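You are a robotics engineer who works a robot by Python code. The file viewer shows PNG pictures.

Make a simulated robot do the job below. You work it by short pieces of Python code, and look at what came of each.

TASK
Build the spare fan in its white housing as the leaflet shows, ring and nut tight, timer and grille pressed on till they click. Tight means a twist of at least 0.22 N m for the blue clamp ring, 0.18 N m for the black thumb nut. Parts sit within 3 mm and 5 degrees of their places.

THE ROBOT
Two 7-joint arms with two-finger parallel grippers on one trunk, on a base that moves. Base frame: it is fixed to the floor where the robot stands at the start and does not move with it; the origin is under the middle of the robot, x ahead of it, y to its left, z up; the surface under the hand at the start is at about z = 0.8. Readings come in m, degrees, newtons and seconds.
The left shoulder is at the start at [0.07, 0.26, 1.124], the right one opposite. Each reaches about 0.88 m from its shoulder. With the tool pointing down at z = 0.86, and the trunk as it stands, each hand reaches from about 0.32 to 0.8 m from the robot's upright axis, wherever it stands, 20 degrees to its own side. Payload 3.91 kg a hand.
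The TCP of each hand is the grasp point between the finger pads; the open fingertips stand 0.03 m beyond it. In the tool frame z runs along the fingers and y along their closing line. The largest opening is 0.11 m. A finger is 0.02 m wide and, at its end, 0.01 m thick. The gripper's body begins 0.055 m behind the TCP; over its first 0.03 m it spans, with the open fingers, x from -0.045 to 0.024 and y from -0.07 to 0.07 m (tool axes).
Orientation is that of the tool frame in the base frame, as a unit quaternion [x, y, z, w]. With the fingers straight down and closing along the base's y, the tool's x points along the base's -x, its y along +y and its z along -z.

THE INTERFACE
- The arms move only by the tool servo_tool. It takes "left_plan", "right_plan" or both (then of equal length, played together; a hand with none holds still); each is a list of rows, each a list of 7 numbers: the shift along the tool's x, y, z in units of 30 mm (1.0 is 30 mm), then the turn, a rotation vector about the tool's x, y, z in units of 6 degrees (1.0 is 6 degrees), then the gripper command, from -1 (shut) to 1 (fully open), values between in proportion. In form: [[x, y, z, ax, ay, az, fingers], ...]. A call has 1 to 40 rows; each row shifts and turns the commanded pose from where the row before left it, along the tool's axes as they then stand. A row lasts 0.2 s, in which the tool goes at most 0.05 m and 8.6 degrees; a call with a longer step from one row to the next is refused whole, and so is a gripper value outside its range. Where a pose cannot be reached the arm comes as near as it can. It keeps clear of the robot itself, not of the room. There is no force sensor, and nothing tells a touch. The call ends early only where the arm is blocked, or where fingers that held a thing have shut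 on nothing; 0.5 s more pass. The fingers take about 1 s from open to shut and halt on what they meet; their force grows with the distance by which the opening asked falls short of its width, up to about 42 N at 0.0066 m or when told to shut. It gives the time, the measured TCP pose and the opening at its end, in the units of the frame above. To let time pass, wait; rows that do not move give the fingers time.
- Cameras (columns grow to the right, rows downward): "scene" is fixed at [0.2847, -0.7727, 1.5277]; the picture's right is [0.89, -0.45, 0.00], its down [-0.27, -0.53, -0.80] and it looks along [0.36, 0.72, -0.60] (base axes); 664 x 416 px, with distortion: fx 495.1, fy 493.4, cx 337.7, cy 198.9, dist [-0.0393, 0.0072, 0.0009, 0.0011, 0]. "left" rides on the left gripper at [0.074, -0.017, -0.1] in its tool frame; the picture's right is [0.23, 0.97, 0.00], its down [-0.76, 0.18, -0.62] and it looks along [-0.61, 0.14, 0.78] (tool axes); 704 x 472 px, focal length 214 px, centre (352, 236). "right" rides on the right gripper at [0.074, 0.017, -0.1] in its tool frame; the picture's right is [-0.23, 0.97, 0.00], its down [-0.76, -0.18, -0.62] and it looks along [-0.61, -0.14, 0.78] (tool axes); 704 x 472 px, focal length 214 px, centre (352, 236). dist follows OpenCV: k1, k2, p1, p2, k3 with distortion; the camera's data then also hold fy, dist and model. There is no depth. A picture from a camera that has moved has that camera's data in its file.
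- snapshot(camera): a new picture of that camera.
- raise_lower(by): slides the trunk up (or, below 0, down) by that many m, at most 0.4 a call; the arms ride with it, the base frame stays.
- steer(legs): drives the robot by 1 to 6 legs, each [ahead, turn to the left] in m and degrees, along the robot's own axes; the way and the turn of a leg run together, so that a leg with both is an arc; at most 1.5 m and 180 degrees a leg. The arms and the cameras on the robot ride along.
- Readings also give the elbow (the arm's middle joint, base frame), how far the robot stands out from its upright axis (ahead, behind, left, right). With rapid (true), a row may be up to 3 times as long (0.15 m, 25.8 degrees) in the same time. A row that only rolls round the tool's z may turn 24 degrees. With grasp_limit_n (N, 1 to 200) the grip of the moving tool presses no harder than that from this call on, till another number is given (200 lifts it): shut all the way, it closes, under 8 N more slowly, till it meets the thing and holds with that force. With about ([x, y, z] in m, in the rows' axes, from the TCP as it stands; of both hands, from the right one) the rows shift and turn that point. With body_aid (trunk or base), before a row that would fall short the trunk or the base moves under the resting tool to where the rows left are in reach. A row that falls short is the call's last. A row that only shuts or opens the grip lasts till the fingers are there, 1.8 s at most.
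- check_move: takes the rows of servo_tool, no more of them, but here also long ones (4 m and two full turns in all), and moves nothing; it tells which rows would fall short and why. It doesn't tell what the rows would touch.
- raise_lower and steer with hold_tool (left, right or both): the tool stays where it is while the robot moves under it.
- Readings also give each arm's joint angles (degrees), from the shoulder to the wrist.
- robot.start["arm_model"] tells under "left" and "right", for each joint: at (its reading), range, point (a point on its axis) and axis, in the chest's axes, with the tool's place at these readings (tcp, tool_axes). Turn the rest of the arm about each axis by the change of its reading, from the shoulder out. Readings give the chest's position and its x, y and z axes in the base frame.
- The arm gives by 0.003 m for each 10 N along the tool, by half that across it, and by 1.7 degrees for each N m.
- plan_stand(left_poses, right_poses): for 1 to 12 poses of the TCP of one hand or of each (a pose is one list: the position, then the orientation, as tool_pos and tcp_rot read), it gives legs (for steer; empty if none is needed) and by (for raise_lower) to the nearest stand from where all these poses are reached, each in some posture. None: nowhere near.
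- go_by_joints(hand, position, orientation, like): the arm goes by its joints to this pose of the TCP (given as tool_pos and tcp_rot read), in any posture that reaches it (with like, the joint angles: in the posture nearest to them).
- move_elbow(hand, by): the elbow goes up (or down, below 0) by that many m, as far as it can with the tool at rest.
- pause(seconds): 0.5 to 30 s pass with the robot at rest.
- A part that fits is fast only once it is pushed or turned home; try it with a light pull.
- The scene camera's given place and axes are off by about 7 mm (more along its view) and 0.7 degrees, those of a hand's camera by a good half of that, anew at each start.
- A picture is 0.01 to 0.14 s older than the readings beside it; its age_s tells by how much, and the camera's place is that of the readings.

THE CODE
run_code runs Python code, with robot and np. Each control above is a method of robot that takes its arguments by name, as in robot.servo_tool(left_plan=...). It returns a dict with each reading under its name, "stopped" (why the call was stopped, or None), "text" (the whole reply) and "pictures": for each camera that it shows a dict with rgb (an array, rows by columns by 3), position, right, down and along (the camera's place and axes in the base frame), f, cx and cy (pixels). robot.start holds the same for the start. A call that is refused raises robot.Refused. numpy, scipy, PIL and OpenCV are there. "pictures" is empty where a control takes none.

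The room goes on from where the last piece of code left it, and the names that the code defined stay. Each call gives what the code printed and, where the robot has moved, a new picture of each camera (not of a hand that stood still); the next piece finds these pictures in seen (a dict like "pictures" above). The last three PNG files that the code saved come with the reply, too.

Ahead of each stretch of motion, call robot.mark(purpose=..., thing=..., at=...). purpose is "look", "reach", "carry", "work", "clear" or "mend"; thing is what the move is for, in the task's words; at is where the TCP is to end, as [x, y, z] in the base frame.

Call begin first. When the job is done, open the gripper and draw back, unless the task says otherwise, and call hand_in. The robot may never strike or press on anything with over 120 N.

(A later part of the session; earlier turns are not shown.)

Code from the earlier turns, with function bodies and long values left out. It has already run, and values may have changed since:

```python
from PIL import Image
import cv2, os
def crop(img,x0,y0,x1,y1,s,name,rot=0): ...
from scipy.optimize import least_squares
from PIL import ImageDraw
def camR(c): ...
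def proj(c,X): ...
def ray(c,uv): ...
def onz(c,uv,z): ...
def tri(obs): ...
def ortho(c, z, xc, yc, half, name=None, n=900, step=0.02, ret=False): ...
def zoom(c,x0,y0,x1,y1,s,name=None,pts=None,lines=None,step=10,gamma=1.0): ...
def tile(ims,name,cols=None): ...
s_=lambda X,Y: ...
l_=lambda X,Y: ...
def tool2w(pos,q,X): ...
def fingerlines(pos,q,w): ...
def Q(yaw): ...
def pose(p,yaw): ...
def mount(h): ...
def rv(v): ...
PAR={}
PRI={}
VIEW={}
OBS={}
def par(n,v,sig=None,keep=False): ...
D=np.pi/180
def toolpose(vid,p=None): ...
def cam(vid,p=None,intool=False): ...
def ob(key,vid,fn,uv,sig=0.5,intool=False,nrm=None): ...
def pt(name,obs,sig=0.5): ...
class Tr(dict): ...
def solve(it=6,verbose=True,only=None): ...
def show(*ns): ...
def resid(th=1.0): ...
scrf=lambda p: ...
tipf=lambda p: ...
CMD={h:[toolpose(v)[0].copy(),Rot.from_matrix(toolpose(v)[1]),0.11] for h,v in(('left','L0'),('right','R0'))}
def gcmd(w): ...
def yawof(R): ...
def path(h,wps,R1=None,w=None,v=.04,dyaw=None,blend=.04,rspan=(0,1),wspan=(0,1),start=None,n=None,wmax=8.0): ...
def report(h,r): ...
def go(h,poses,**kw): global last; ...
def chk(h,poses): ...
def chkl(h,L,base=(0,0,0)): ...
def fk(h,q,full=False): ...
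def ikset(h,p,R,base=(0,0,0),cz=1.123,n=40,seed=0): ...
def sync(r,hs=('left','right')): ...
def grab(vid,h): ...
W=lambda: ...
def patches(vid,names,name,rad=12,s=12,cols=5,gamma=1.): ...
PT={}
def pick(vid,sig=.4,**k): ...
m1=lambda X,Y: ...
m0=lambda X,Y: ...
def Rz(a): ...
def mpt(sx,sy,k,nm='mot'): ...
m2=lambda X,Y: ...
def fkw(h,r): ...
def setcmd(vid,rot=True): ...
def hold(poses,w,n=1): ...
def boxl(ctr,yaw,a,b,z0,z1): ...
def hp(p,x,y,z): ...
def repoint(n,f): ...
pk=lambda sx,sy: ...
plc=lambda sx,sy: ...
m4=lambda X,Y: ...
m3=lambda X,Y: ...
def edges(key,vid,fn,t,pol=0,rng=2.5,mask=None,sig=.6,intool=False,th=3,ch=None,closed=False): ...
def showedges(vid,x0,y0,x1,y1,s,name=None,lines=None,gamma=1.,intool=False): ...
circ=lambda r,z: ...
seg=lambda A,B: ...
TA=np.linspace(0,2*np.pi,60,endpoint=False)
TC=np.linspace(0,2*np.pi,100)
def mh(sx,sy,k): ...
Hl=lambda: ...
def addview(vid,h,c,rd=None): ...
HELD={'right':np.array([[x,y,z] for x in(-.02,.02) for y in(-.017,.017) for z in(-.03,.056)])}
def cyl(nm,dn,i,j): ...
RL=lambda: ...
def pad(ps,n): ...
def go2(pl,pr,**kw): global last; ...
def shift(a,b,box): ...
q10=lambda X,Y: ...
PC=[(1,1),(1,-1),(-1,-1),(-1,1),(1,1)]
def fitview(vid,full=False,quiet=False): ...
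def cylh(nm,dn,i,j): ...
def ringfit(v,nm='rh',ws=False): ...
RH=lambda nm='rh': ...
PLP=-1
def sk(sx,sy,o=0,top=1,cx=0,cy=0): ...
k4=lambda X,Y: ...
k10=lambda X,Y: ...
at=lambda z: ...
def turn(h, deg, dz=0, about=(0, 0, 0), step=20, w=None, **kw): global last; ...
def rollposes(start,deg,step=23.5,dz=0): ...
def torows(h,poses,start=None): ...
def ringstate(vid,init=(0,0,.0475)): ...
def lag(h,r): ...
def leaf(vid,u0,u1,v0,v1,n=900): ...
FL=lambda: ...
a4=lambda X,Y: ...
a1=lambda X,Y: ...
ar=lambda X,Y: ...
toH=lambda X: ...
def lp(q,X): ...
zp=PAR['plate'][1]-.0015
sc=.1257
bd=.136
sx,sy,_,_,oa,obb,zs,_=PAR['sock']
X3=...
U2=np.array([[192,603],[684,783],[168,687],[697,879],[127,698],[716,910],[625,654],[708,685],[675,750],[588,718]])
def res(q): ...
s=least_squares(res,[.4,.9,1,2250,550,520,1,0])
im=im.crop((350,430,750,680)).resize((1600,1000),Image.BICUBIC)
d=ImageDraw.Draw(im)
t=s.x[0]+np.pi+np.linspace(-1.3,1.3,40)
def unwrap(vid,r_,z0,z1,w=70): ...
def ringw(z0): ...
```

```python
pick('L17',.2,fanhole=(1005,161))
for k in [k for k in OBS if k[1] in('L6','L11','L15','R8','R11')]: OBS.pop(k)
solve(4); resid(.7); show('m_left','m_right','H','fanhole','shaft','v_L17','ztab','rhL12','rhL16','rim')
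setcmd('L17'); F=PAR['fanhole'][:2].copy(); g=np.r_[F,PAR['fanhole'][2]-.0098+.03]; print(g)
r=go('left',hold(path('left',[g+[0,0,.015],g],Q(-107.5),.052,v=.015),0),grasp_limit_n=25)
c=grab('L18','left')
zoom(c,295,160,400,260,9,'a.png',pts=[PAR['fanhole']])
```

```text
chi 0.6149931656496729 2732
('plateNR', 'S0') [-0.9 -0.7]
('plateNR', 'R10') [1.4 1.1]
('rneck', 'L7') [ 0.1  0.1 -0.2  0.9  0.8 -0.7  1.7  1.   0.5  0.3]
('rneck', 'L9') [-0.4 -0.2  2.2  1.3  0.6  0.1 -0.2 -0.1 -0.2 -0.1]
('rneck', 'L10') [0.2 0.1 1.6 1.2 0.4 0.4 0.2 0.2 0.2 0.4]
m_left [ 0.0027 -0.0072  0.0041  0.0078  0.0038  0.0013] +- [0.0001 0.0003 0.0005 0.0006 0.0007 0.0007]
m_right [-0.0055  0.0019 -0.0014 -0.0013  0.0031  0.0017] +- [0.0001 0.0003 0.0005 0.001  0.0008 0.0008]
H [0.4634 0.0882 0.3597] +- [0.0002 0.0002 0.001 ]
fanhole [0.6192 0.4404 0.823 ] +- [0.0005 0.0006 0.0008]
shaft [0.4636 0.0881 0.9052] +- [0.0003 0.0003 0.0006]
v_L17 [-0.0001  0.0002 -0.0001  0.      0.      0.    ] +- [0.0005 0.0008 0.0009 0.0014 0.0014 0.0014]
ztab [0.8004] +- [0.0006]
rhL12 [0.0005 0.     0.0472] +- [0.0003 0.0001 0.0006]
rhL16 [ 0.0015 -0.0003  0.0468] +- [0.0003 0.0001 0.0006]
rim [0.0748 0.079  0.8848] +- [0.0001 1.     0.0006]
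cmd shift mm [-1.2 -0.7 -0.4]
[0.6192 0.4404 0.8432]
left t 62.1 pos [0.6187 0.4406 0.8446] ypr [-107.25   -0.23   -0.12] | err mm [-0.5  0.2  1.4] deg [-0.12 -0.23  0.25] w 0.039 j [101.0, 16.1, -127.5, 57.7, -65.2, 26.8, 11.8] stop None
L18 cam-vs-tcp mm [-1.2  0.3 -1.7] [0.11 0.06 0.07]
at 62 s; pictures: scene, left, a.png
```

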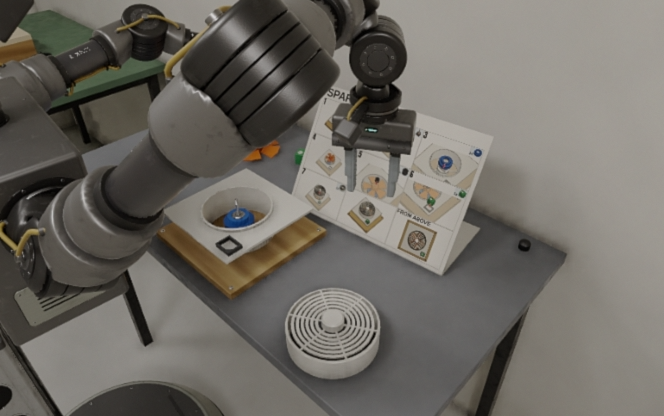

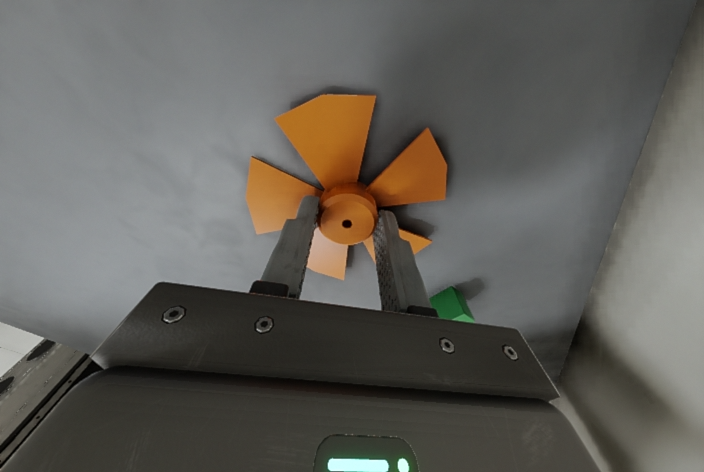

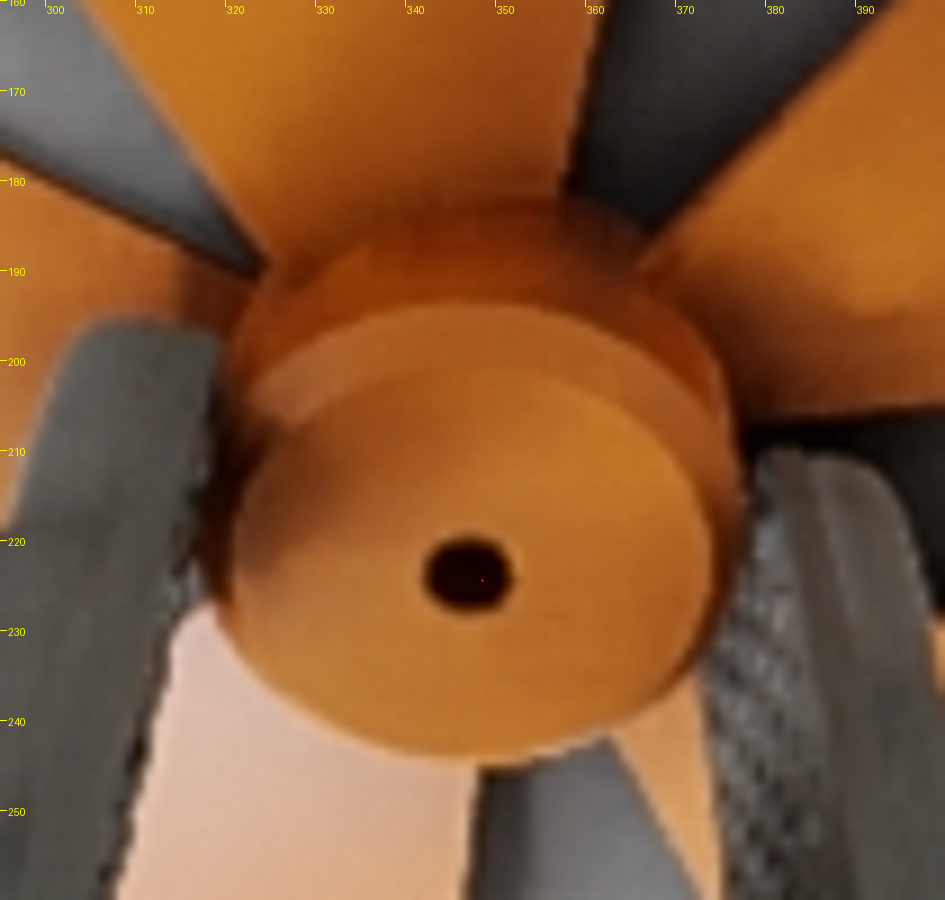

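```python
def res2(q):
    a,z=q; f=lambda ang,dz:[.069*np.cos(ang*D),.069*np.sin(ang*D),z-dz]
    return (lp(s.x,[[0,0,z],f(a-23,.022),f(a+23,.012),f(a-72+23,.012),f(a-72-23,.022),f(a-144+23,.012),f(a+72-23,.022)])-[[550,412],[478,553],[596,548],[421,497],[391,420],[431,356],[662,533]]).ravel()
s2=least_squares(res2,[200,.94]); print(s2.x,np.round(s2.fun))
dy=((s2.x[0]+PAR['H'][2]/D)-24+36)%72-36; print(dy)
Sh=PAR['shaft'].copy(); yawF=-107.5+dy
ps=path('left',[[*F,.985],[Sh[0],Sh[1],.985],[Sh[0],Sh[1],.955]],Q(yawF),blend=.04,v=.035,rspan=(.2,.9))
t=robot.check_move(left_plan=torows('left',ps))['text']; print(t)
if 'every row' in t:
    robot.mark(purpose='carry',thing='orange impeller',at=[float(Sh[0]),float(Sh[1]),.913])
    r=go('left',ps)
    HELD['left']=None; c=grab('L19','left'); grab('R13','right')
    zoom(c,230,60,470,300,4.5,'a.png',lines=Hl()); zoom(cam('R13'),490,120,640,250,7,'b.png')
```

```text
[198.9033   0.9407] [ 1.  2. -4. -3.  2. -0. -1.  3.  3. -1. -8. -1. -1.  1.]
-20.486113840091093
every row is in reach
left t 66.0 pos [0.4646 0.0874 0.9548] ypr [-127.54   -0.1     0.05] | err mm [ 1.  -0.7 -0.2] deg [ 0.05 -0.1   0.45] w 0.039 j [118.2, -4.5, -105.8, 104.7, -65.1, 22.5, 57.6] stop None
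L19 cam-vs-tcp mm [-0.8 -0.8 -1.1] [-0.07 -0.06  0.13]
R13 cam-vs-tcp mm [-1.9  0.5  1.3] [-0.18  0.01 -0.02]
at 66 s; pictures: scene, left, a.png, b.png
```

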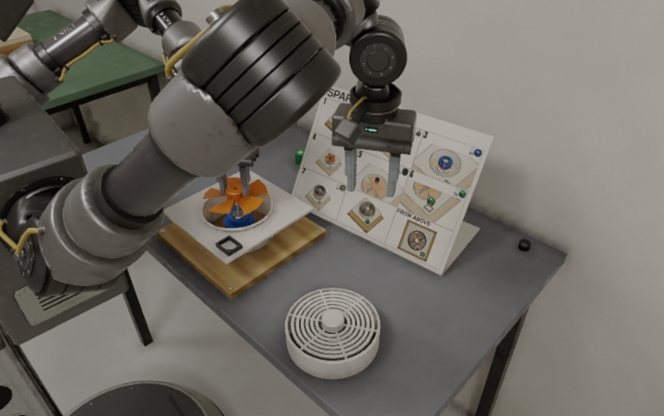

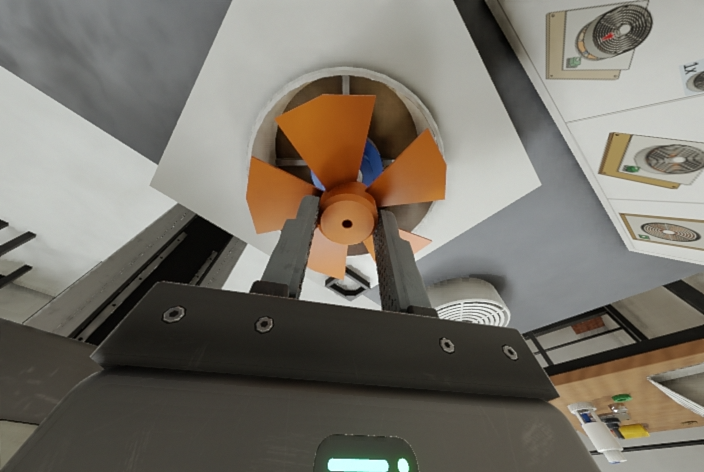

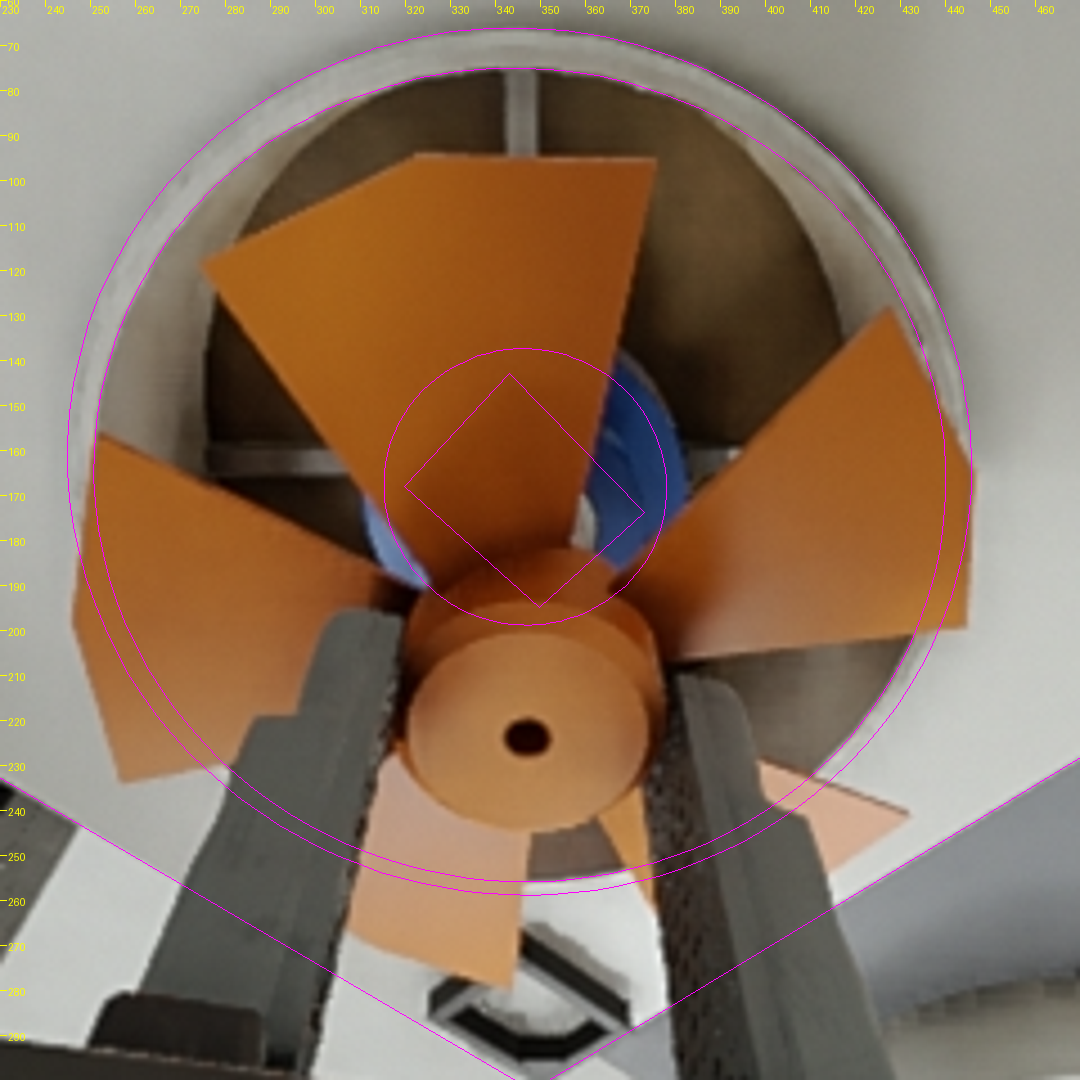

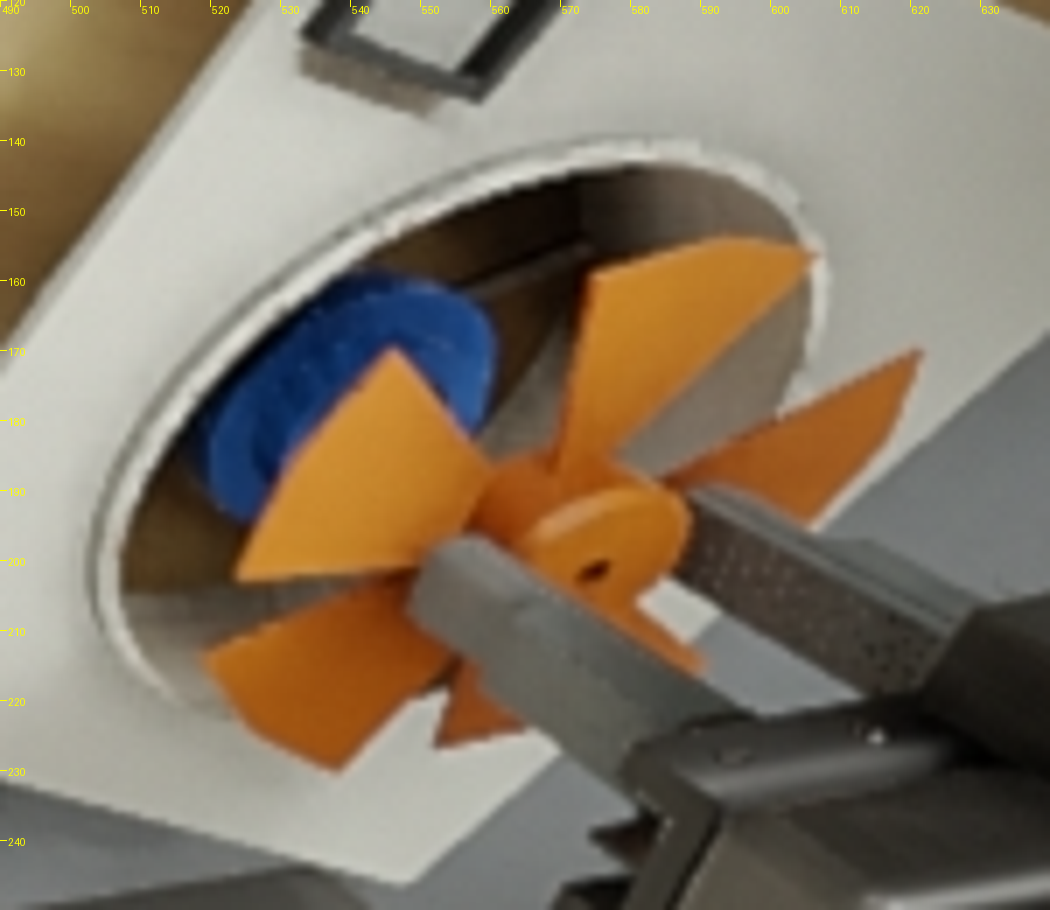

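```python
HELD['left']=np.array([[.069*np.cos(t),.069*np.sin(t),z] for t in TA for z in(.033,.043)])
fitview('L19')
def plates(vid,mk=None,ids=range(4),rngs=(2.5,1.5)):
    for rg in rngs:
        for i in ids:
            f=seg(plc(*PC[i]),plc(*PC[i+1])); edges('pl%d'%(i+1),vid,f,np.linspace(.03,.97,24),pol=PLP,mask=mk,rng=rg,th=12)
        solve(3,False,only=['v_'+vid])
print('R10->R13 shift',shift('R10','R13',(500,60,590,135)),shift('R10','R13',(320,20,440,140)))
VIEW['R10']['c2']=VIEW['R13']['c']
par('fh',[0,0,.043,0,0,0],[.01,.0004,.01,2*D,2*D,1]); par('fb',[.069,.0226,.001,.0105,23*D],[.001,.001,.001,.001,.02])
def fpt(k,hi): 
    def f(p):
        if k is None: v=[0,0,-p['fb'][1]]
        else: a=-(k*72*D+(1 if hi else -1)*p['fb'][4]); v=[p['fb'][0]*np.cos(a),p['fb'][0]*np.sin(a),-p['fb'][3 if hi else 2]]
        return p['fh'][:3]+rv([p['fh'][3],p['fh'][4],0])@Rz(p['fh'][5])@v
    return f
def inw(f,vid): 
    def g_(p): a,R=toolpose(vid,p); return a+f(p)@R.T
    return g_
PAR['fh'][5]=-23*D; PRI['fh'][0][5]=-23*D
ct=cam('L19',intool=True)
A=[(230+x/4.5,60+y/4.5) for x,y in[(527,737),(199,262),(658,158),(890,304),(967,629),(912,813),(512,991),(120,785),(96,430)]]
B=[(490+x/7,120+y/7) for x,y in[(594,570),(394,346),(234,582),(201,655),(339,773),(433,749),(923,348),(821,255),(590,273)]]
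keys=[(None,0)]+[(k,h) for k in range(5) for h in(0,1)]
for U,v in((A,'L19'),(B,'R10')):
    for u in U:
        fs=[fpt(*k) if v=='L19' else inw(fpt(*k),'L19') for k in keys]; e=[np.linalg.norm(proj(cam(v,intool=v=='L19'),f(PAR))-u) for f in fs]; i=int(np.argmin(e)); print(v,keys[i],round(e[i],1),end='; ')
        ob('f%s'%(keys[i],),v,fs[i],u,.25 if i==0 else .5,v=='L19')
print()
ims=[]
for v in('L10','L11','L12','L13','L16'):
    u,w_=np.round(proj(cam(v),PAR['shaft'])).astype(int); ims.append(zoom(cam(v),u-12,w_-16,u+12,w_+8,12,step=1000,lines=[np.c_[PAR['shaft'][0]+.003*np.cos(TC),PAR['shaft'][1]+.003*np.sin(TC),0*TC+PAR['shaft'][2]-.001]],pts=[PAR['shaft']])); PT[(v,'shaft')]=(u-12-24*(len(ims)-1),w_-16,12)
tile(ims,'a.png')
```

```text
L19 n [15, 12, 7, 13] rms [0.45, 0.14, 0.1, 0.15, 0.09] tool [0.464  0.0871 0.954 ] -cmd mm [ 0.4 -1.  -1. ] rot-cmd [-0.03 -0.18  0.52] ypr [-127.47   -0.18   -0.03]
R10->R13 shift [-0.02  0.18] [0.02 0.16]
L19 (None, 0) 0.7; L19 (0, 1) 1.5; L19 (0, 0) 1.3; L19 (4, 1) 1.1; L19 (4, 0) 0.0; L19 (3, 1) 1.3; L19 (2, 1) 0.4; L19 (1, 1) 0.5; L19 (1, 0) 1.6; R10 (None, 0) 0.3; R10 (3, 0) 0.7; R10 (3, 1) 1.3; R10 (4, 0) 0.7; R10 (4, 1) 0.4; R10 (0, 0) 0.5; R10 (1, 1) 0.9; R10 (2, 0) 1.1; R10 (2, 1) 1.5;
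at 66 s; pictures: a.png
```

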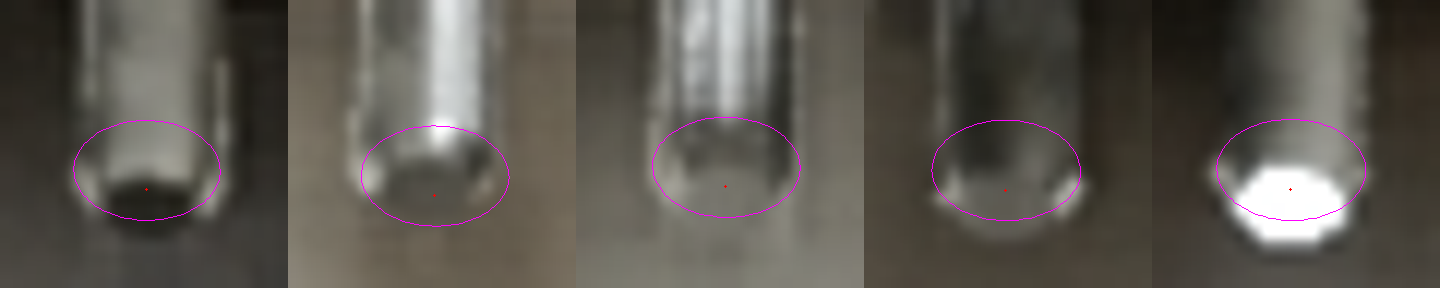

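```python
for v,uv in dict(L10=(149,206),L12=(727,200),L13=(1006,207),L16=(1290,204)).items(): pick(v,.3,shaft=uv)
solve(4); resid(.7); show('H','shaft','fh','fb')
p,R=toolpose('L19'); Sh=PAR['shaft'].copy(); print('bore rel shaft',(p+R@PAR['fh'][:3]-Sh)*1e3)
setcmd('L19'); Rt=Q(yawF); at=lambda dz:Sh+[0,0,dz]-Rt.apply(PAR['fh'][:3])
r=go('left',path('left',[at(.003),at(-.004)],Rt,v=.003,blend=.002,rspan=(0,.3)))
def fanstate(vid):
    grab(vid,'left'); p,R=fitview(vid); print('bore rel shaft',(p+R@PAR['fh'][:3]-PAR['shaft'])*1e3,'shift in hand',shift('L19',vid,(325,190,372,212)))
fanstate('L20')
```

```text
chi 0.6151349135603033 2841
('plateNR', 'S0') [-0.9 -0.8]
('plateNR', 'R10') [1.3 1.1]
('shaft', 'R10') [0.5 0.9]
('rneck', 'L7') [ 0.1  0.1 -0.2  0.9  0.8 -0.7  1.7  1.   0.5  0.3]
('rneck', 'L9') [-0.4 -0.2  2.2  1.3  0.6  0.1 -0.2 -0.1 -0.2 -0.1]
('rneck', 'L10') [0.1 0.1 1.6 1.1 0.4 0.4 0.2 0.2 0.2 0.4]
('f(2, 1)', 'R10') [0.9 0.4]
H [0.4634 0.0882 0.3597] +- [0.0002 0.0002 0.001 ]
shaft [0.4636 0.088  0.906 ] +- [0.0002 0.0002 0.0006]
fh [ 0.0004  0.      0.0434  0.0024 -0.0013 -0.398 ] +- [0.0003 0.0001 0.0008 0.0038 0.0046 0.002 ]
fb [0.069  0.0229 0.0009 0.0103 0.4042] +- [0.0002 0.0006 0.0006 0.0006 0.0017]
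bore rel shaft [ 0.8728 -0.6744  4.6121]
cmd shift mm [ 0.5 -1.  -1. ]
left t 67.3 pos [0.4637 0.0885 0.9473] ypr [-127.95   -0.1    -0.21] | err mm [0.3 0.8 1.9] deg [-0.21 -0.1   0.04] w 0.039 j [117.3, -4.4, -106.3, 105.2, -64.9, 21.5, 57.3] stop None
L20 cam-vs-tcp mm [-1.6 -1.1 -0.8] [0.08 0.05 0.04]
L20 n [15, 12, 7, 12] rms [0.34, 0.09, 0.09, 0.19, 0.13] tool [0.4634 0.0886 0.9466] -cmd mm [0.  0.9 1.2] rot-cmd [-0.15 -0.1   0.01] ypr [-127.97   -0.1    -0.15]
bore rel shaft [ 0.0949  0.7925 -2.7982] shift in hand [-0.32 -0.36]
at 67 s; pictures: scene, left
```

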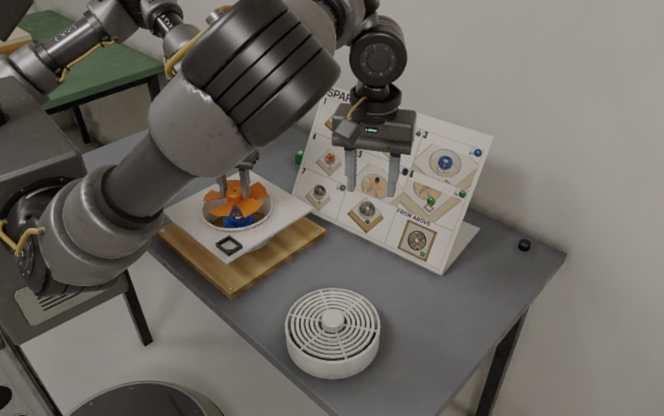

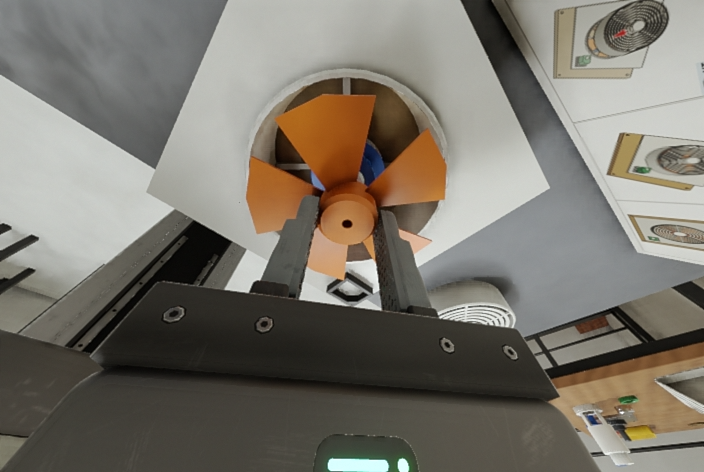

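```python
off=np.array([0,-.0006,0])
r=go('left',path('left',[at(-.009)+off],v=.003)); fanstate('L21')
if toolpose('L21')[0][2]-CMD['left'][0][2]<.0025:
    r=go('left',path('left',[at(-.036)+off],v=.007)); fanstate('L22')
    zoom(cam('L22'),295,160,400,280,8,'a.png')
```

```text
left t 68.2 pos [0.4645 0.089  0.9413] ypr [-127.95   -0.1    -0.21] | err mm [1.1 1.9 0.9] deg [-0.21 -0.1   0.04] w 0.039 j [116.8, -4.6, -106.6, 105.1, -64.8, 20.9, 57.3] stop None
L21 cam-vs-tcp mm [-0.8 -2.1 -0.3] [ 0.13  0.06 -0.04]
L21 n [15, 12, 7, 12] rms [0.4, 0.11, 0.07, 0.23, 0.11] tool [0.4636 0.0884 0.9419] -cmd mm [0.3 1.3 1.5] rot-cmd [-0.14 -0.1   0.02] ypr [-127.96   -0.1    -0.14]
bore rel shaft [ 0.3267  0.5902 -7.4549] shift in hand [-0.45 -0.33]
left t 69.8 pos [0.4637 0.0884 0.9179] ypr [-128.15    0.26   -0.25] | err mm [0.3 1.3 4.5] deg [-0.25  0.26 -0.17] w 0.039 j [113.8, -5.3, -108.3, 104.6, -64.0, 18.2, 56.9] stop None
L22 cam-vs-tcp mm [ 1.2 -1.5 -2.6] [0.08 0.09 0.12]
L22 n [14, 12, 7, 11] rms [0.31, 0.13, 0.09, 0.4, 0.11] tool [0.464  0.0879 0.9162] -cmd mm [0.6 0.8 2.8] rot-cmd [-0.22  0.23 -0.09] ypr [-128.08    0.23   -0.22]
bore rel shaft [  0.422    0.0564 -33.208 ] shift in hand [-0.73 -0.51]
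at 70 s; pictures: scene, left, a.png
```

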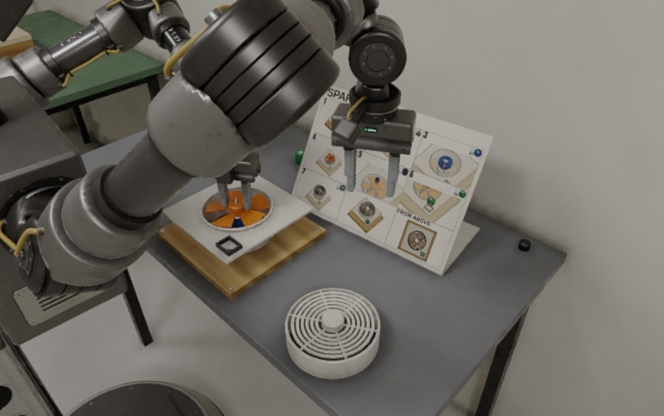

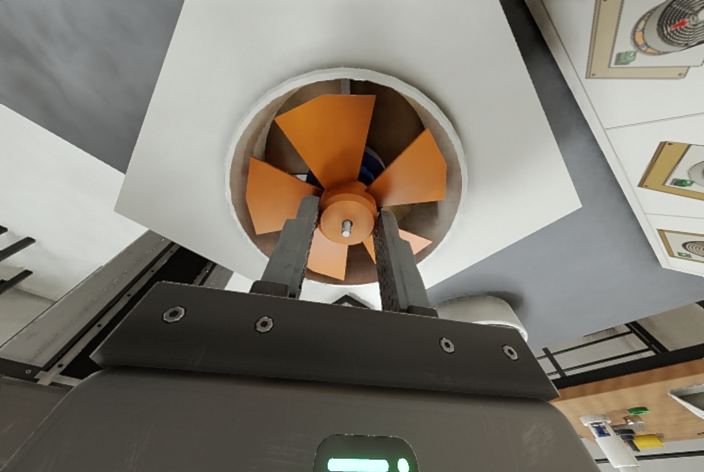

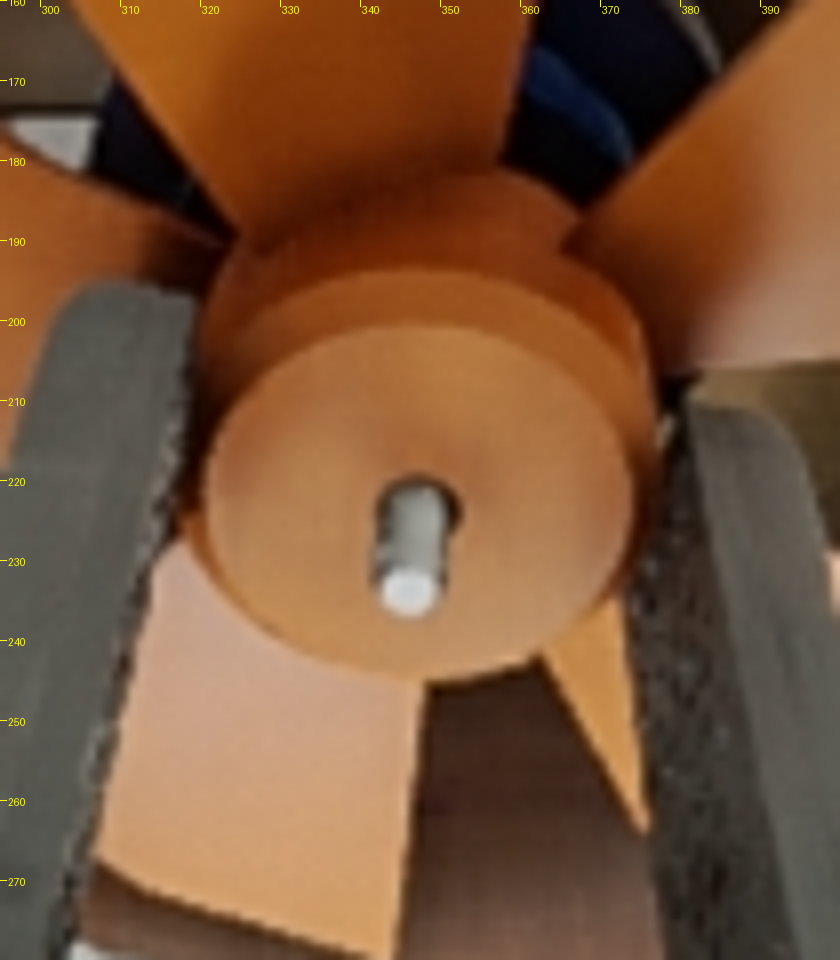

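```python
cw=lambda r_,z:np.c_[Sh[0]+r_*np.cos(TC),Sh[1]+r_*np.sin(TC),0*TC+z]
ims=[]
for v in('L13','L16','R9','L7'):
    u,w_=np.round(proj(cam(v),[Sh[0],Sh[1],.872])).astype(int); ims.append(zoom(cam(v),u-22,w_-28,u+22,w_+35,8,lines=[cw(.007,.8728),cw(.0028,.892)]))
tile(ims,'a.png')
```

```text
at 70 s; pictures: a.png
```

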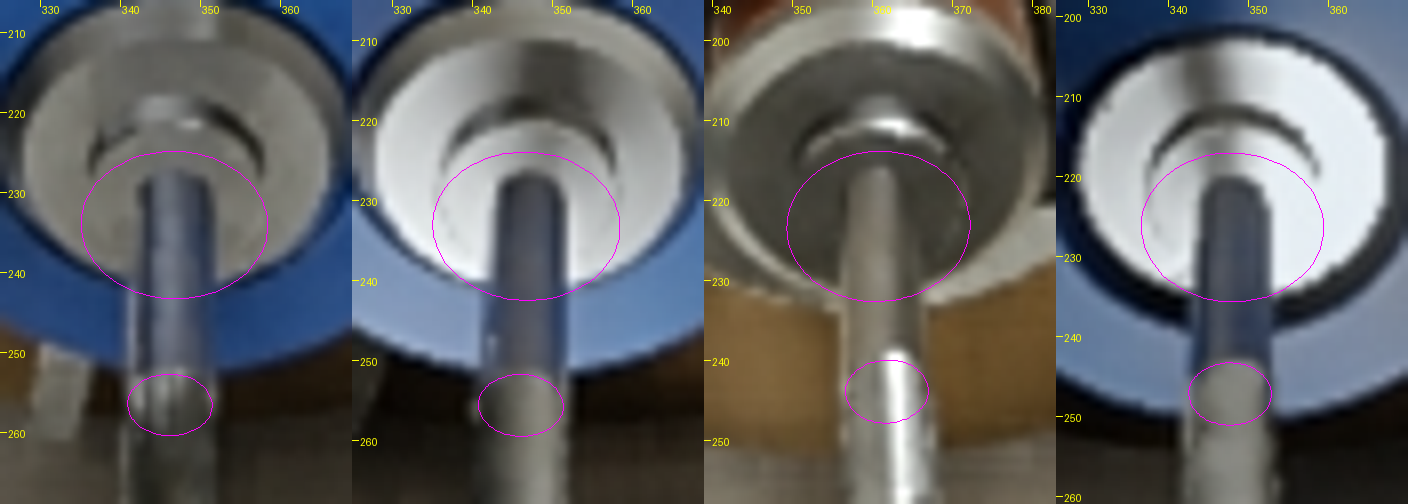

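```python
robot.mark(purpose='work',thing='orange impeller',at=[float(Sh[0]),float(Sh[1]),.913])
off=np.array([.0005,.0002,0])
r=go('left',path('left',[at(-.0395)+off],v=.002)); fanstate('L23')
```

```text
left t 70.3 pos [0.4642 0.088  0.9128] ypr [-128.05    0.26   -0.25] | err mm [0.3 0.1 2.9] deg [-0.25  0.26 -0.06] w 0.039 j [113.4, -5.2, -108.4, 104.8, -63.9, 17.7, 56.9] stop None
L23 cam-vs-tcp mm [ 0.1 -0.3 -0.2] [ 0.05 -0.06 -0.01]
L23 n [14, 12, 7, 11] rms [0.3, 0.17, 0.1, 0.22, 0.08] tool [0.4638 0.0882 0.9133] -cmd mm [-0.   0.3  3.4] rot-cmd [-0.28  0.24 -0.1 ] ypr [-128.09    0.24   -0.28]
bore rel shaft [  0.2951   0.255  -36.0582] shift in hand [-0.71 -0.39]
at 70 s; pictures: scene
```

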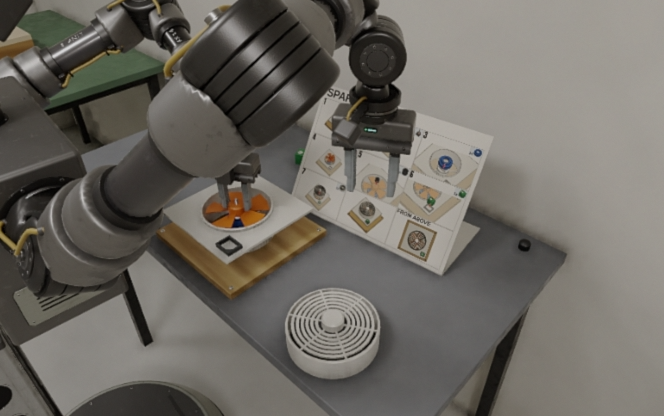

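```python
r=go('left',path('left',[at(-.0415)+off],v=.002)); fanstate('L24')
dz=toolpose('L23')[0][2]-toolpose('L24')[0][2]; print('moved',dz)
if dz<.0006:
    robot.mark(purpose='clear',thing='orange impeller',at=[float(Sh[0]),float(Sh[1]),.98])
    r=go('left',hold(path('left',[at(-.0368)+off],v=.005),.055)); HELD['left']=None
    grab('L25','left'); fitview('L25'); zoom(cam('L25'),295,160,400,280,7,'a.png',lines=[cw(.017,.8928)])
tile([zoom(cam('R2'),170,0,300,130,5),zoom(cam('R3'),160,0,290,130,5),zoom(cam('R10'),100,80,260,180,4)],'b.png')
tile([zoom(cam('R7'),130,288,190,343,11),zoom(cam('L5'),497,298,557,353,11),zoom(cam('L0'),320,182,352,214,19),zoom(cam('R1'),474,152,506,184,19)],'c.png',2)
```

```text
left t 70.8 pos [0.4641 0.0879 0.9128] ypr [-128.05    0.11   -0.31] | err mm [ 0.2 -0.   4.9] deg [-0.31  0.11 -0.06] w 0.039 j [113.4, -5.2, -108.4, 104.8, -63.9, 17.6, 57.0] stop None
L24 cam-vs-tcp mm [-0.4 -0.4  0.4] [ 0.2  -0.05  0.02]
L24 n [14, 12, 7, 11] rms [0.29, 0.17, 0.08, 0.28, 0.09] tool [0.4638 0.0881 0.9133] -cmd mm [-0.1  0.2  5.4] rot-cmd [-0.24  0.11 -0.07] ypr [-128.06    0.11   -0.24]
bore rel shaft [  0.326    0.2601 -36.0563] shift in hand [-0.7  -0.37]
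moved -1.529468201200146e-06
left t 71.7 pos [0.4644 0.0898 0.9141] ypr [-127.95    0.     -0.26] | err mm [0.5 1.9 1.5] deg [-0.26  0.    0.04] w 0.0551 j [113.5, -5.0, -108.4, 104.9, -64.0, 17.6, 56.9] stop None
L25 cam-vs-tcp mm [-0.2 -1.6 -0.2] [ 0.11  0.08 -0.06]
L25 n [15, 10, 5, 11] rms [0.31, 0.15, 0.06, 0.29, 0.1] tool [0.465  0.0899 0.9142] -cmd mm [1.1 2.  1.7] rot-cmd [-0.26  0.06 -0.01] ypr [-128.      0.06   -0.26]
at 72 s; pictures: scene, left, a.png, b.png, c.png
```

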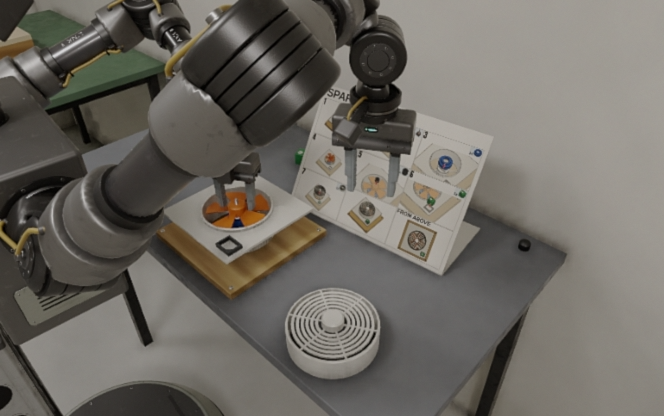

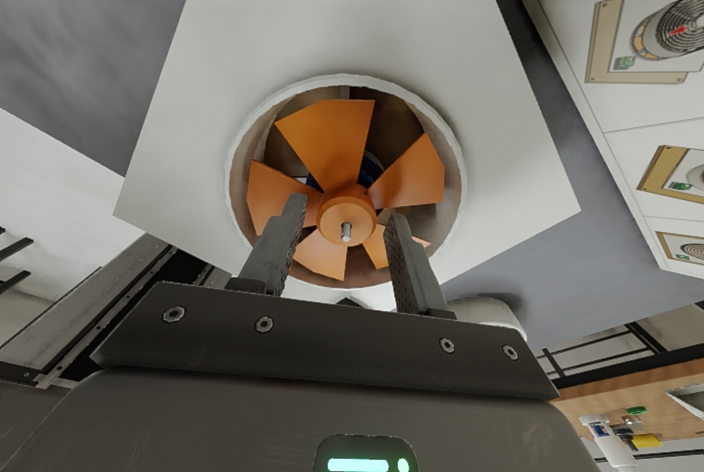

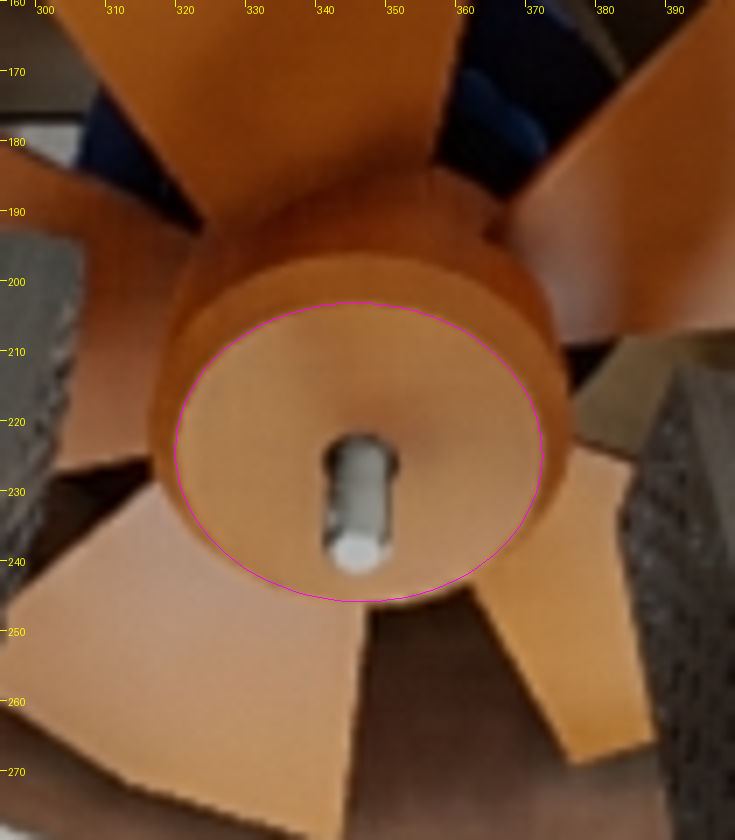

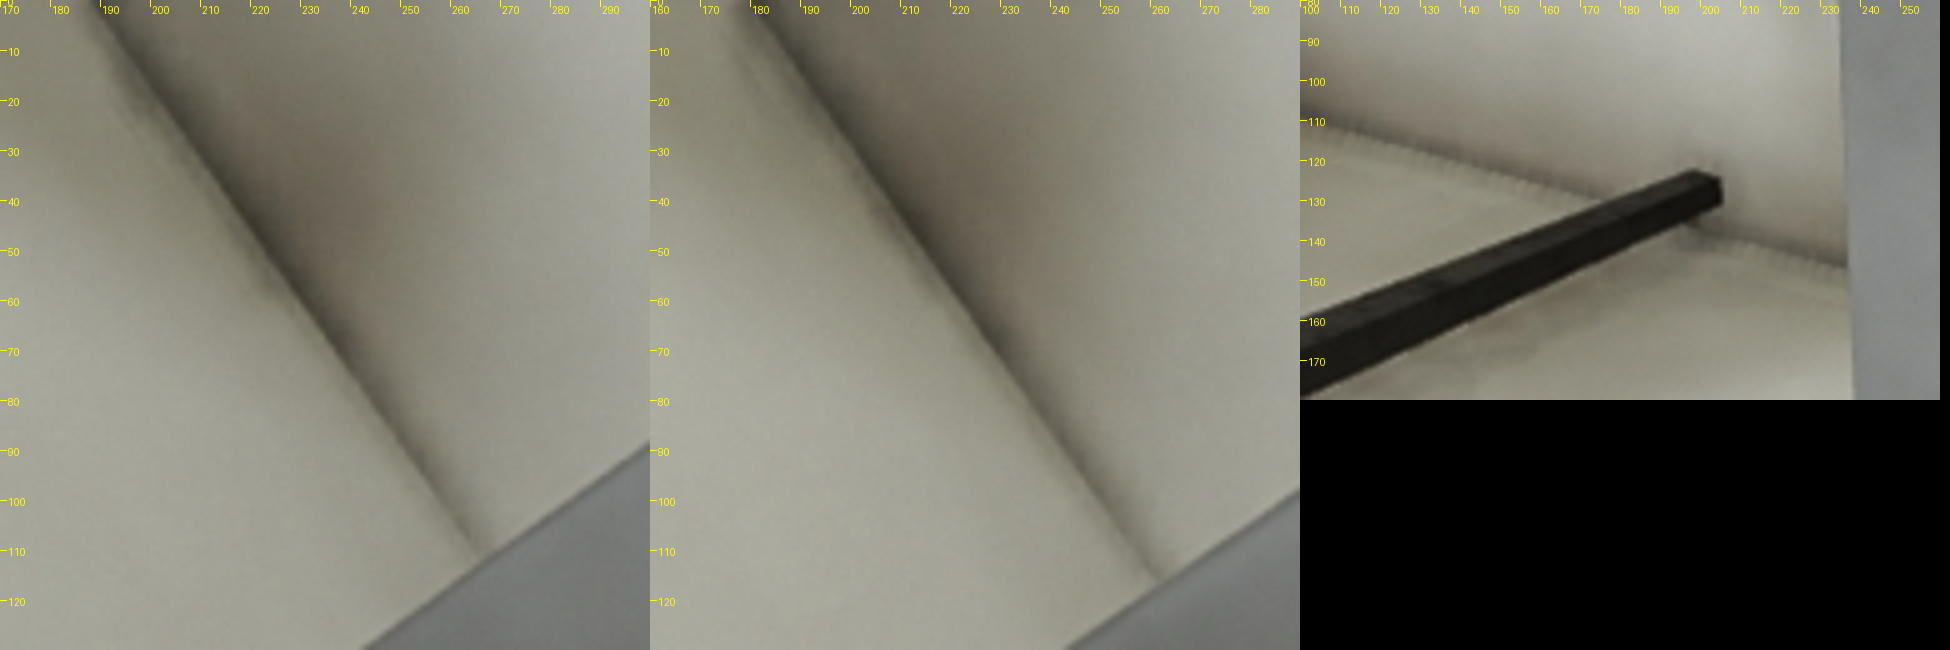

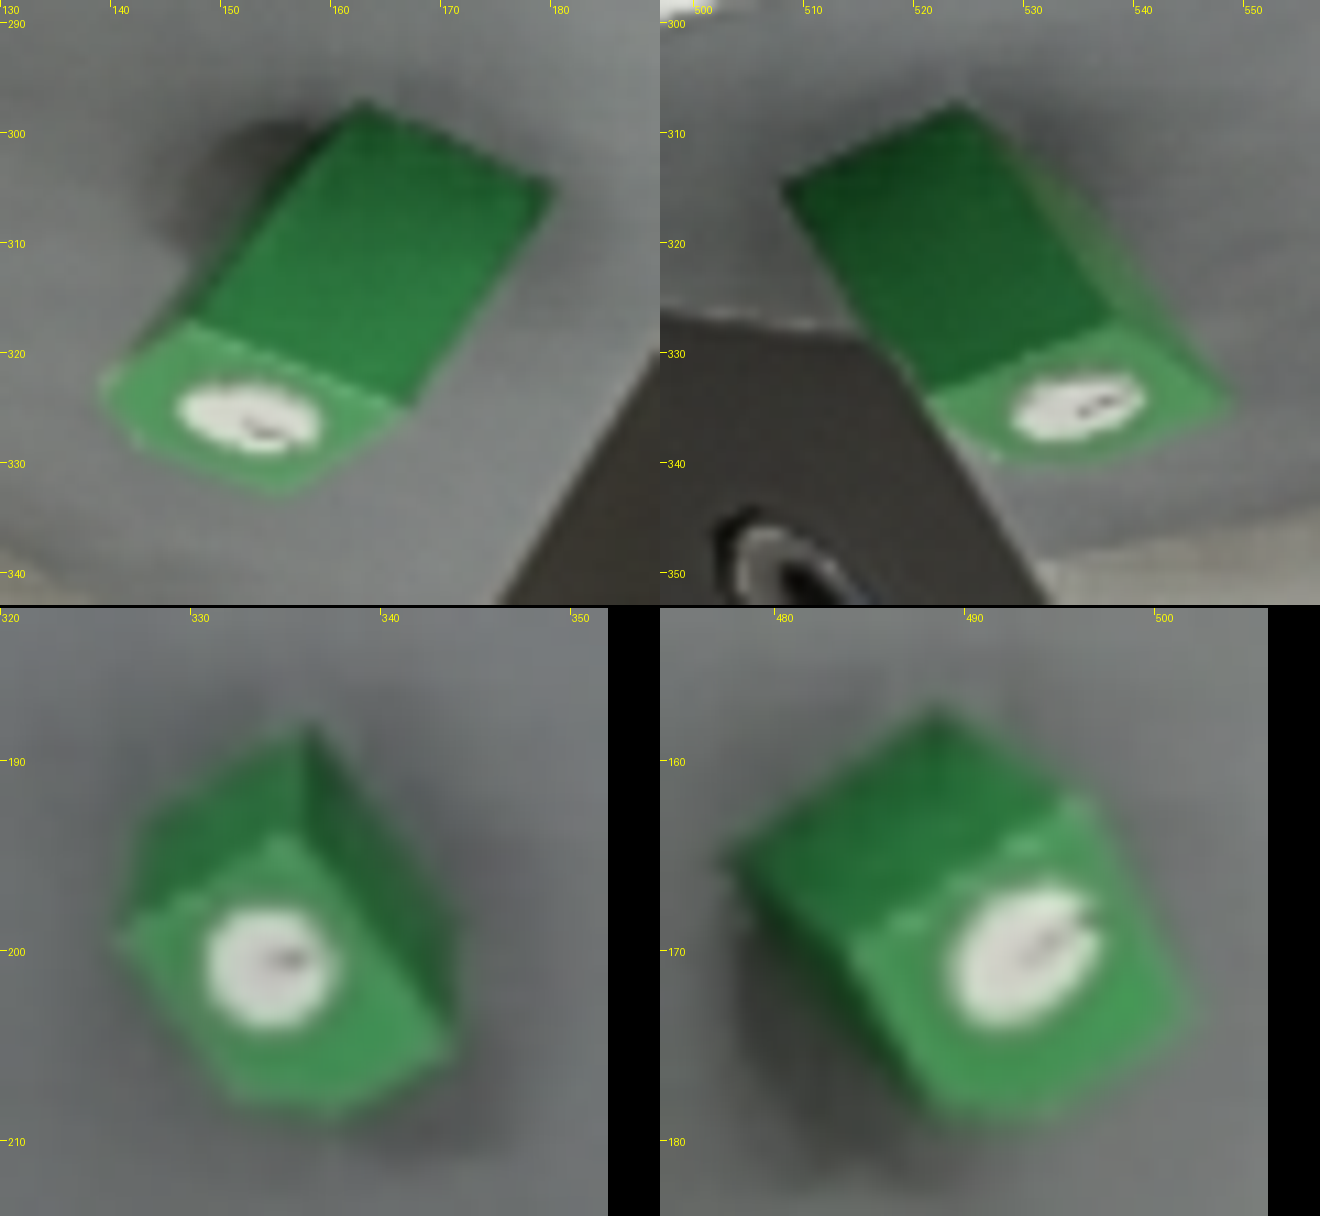

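```python
ya=PAR['H'][2]; NN=np.array([np.cos(ya),np.sin(ya),0]); TT=np.array([-NN[1],NN[0],0]); nt=lambda X:np.array([X@NN,X@TT,X[2]])
for v,uv in[('R2',(170+112/5,20/5)),('R2',(170+480/5,550/5)),('R3',(160+(775-650)/5,20/5)),('R3',(160+(1155-650)/5,572/5)),('R10',(100+(1845-1300)/4,80+266/4)),('R10',(100+(1400-1300)/4,80+145/4))]: print(v,nt(onz(cam(v),uv,0)))
print('corner',nt(onz(cam('R2'),(102,231.5),.8004)),nt(onz(cam('R3'),(39,270),.8004)))
# timer: frame as the socket's (cut corner at -x,-y)
par('tim',[.709,.322,2.3]); par('timd',[.013,.0168,.031,.009],.003)
TV=[(-1,1,0,0),(1,1,0,0),(1,-1,0,0),(-1,-1,1,0),(-1,-1,0,1)]
def tloc(p,i,top): a,b,h,c=p['timd']; sx,sy,cx,cy=TV[i]; return np.array([sx*a+cx*c,sy*b+cy*c,h*top])
def tp(i,top): return lambda p:np.r_[p['tim'][:2],p['ztab'][0]]+Rz(p['tim'][2])@tloc(p,i,top)
u7=lambda X,Y:(130+X/11,288+Y/11); u5=lambda X,Y:(497+(X-660)/11,298+Y/11); u0=lambda X,Y:(320+X/19,182+(Y-608)/19); u1=lambda X,Y:(474+(X-660)/19,152+(Y-608)/19)
for k,o in{(1,1):{'R7':u7(415,409),'L5':u5(1121,316),'L0':u0(287,832),'R1':u1(1083,790)},(0,1):{'R7':u7(188,317),'L5':u5(922,400),'L0':u0(112,935),'R1':u1(845,935)},
 (2,1):{'R7':u7(286,496),'L5':u5(1240,405),'L0':u0(460,1050),'R1':u1(1200,1018)},(3,1):{'R7':u7(132,448),'L0':u0(340,1118)},(4,1):{'R7':u7(95,385),'L0':u0(228,1100),'R1':u1(938,1118)},
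 (1,0):{'R7':u7(562,183),'L5':u5(958,98),'L0':u0(311,716),'R1':u1(937,700)},(0,0):{'R7':u7(362,97),'L5':u5(775,186),'L0':u0(140,820),'R1':u1(720,855)}}.items():
    for v,uv in o.items(): ob('t%s'%(k,),v,tp(*k),uv,.4)
solve(only=['tim','timd']); show('tim','timd'); print(PAR['tim'][2]/D, nt(np.r_[PAR['tim'][:2],0]))
par('nut',[1.011,-.229]); par('nutd',[.0135,.016],.01)
NL=lambda:[cyl('nut','nutd',*a)(PAR,TC) for a in[(0,None),(0,1)]]
ims=[]
for v in('R2','R3','R10','S0'):
    u,w_=np.round(proj(cam(v),[*PAR['nut'],.808])).astype(int); k=22 if v in('R2','R3') else 11; ims.append(zoom(cam(v),u-k,w_-k,u+k,w_+k,220//k,lines=NL(),gamma=.6))
tile(ims,'a.png')
for n in('leafL','leafR','leafTL','leafTR'): print(n,nt(PAR[n]))
print(nt(np.r_[PAR['nut'],0]))
```

```text
R2 [ 0.9248 -1.024   0.    ]
R2 [ 0.9248 -0.6791  0.    ]
R3 [ 0.924 -1.005  0.   ]
R3 [ 0.926  -0.6709  0.    ]
R10 [ 0.9244 -0.9826  0.    ]
R10 [ 0.9277 -1.5195  0.    ]
corner [ 0.9136 -0.648   0.8004] [ 0.9148 -0.6488  0.8004]
chi 0.823126124583449 50
tim [0.711  0.3218 2.356 ] +- [0.0002 0.0002 0.0078]
timd [0.0128 0.0175 0.0302 0.0085] +- [0.0001 0.0002 0.0002 0.0005]
134.98865165975047 [0.7787 0.0509 0.    ]
leafL [ 0.6245 -0.0669  0.8046]
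leafR [ 0.6679 -0.485   0.8042]
leafTL [ 0.7744 -0.0516  1.0643]
leafTR [ 0.8173 -0.4689  1.0635]
[ 0.8657 -0.5702  0.    ]
at 72 s; pictures: a.png
```

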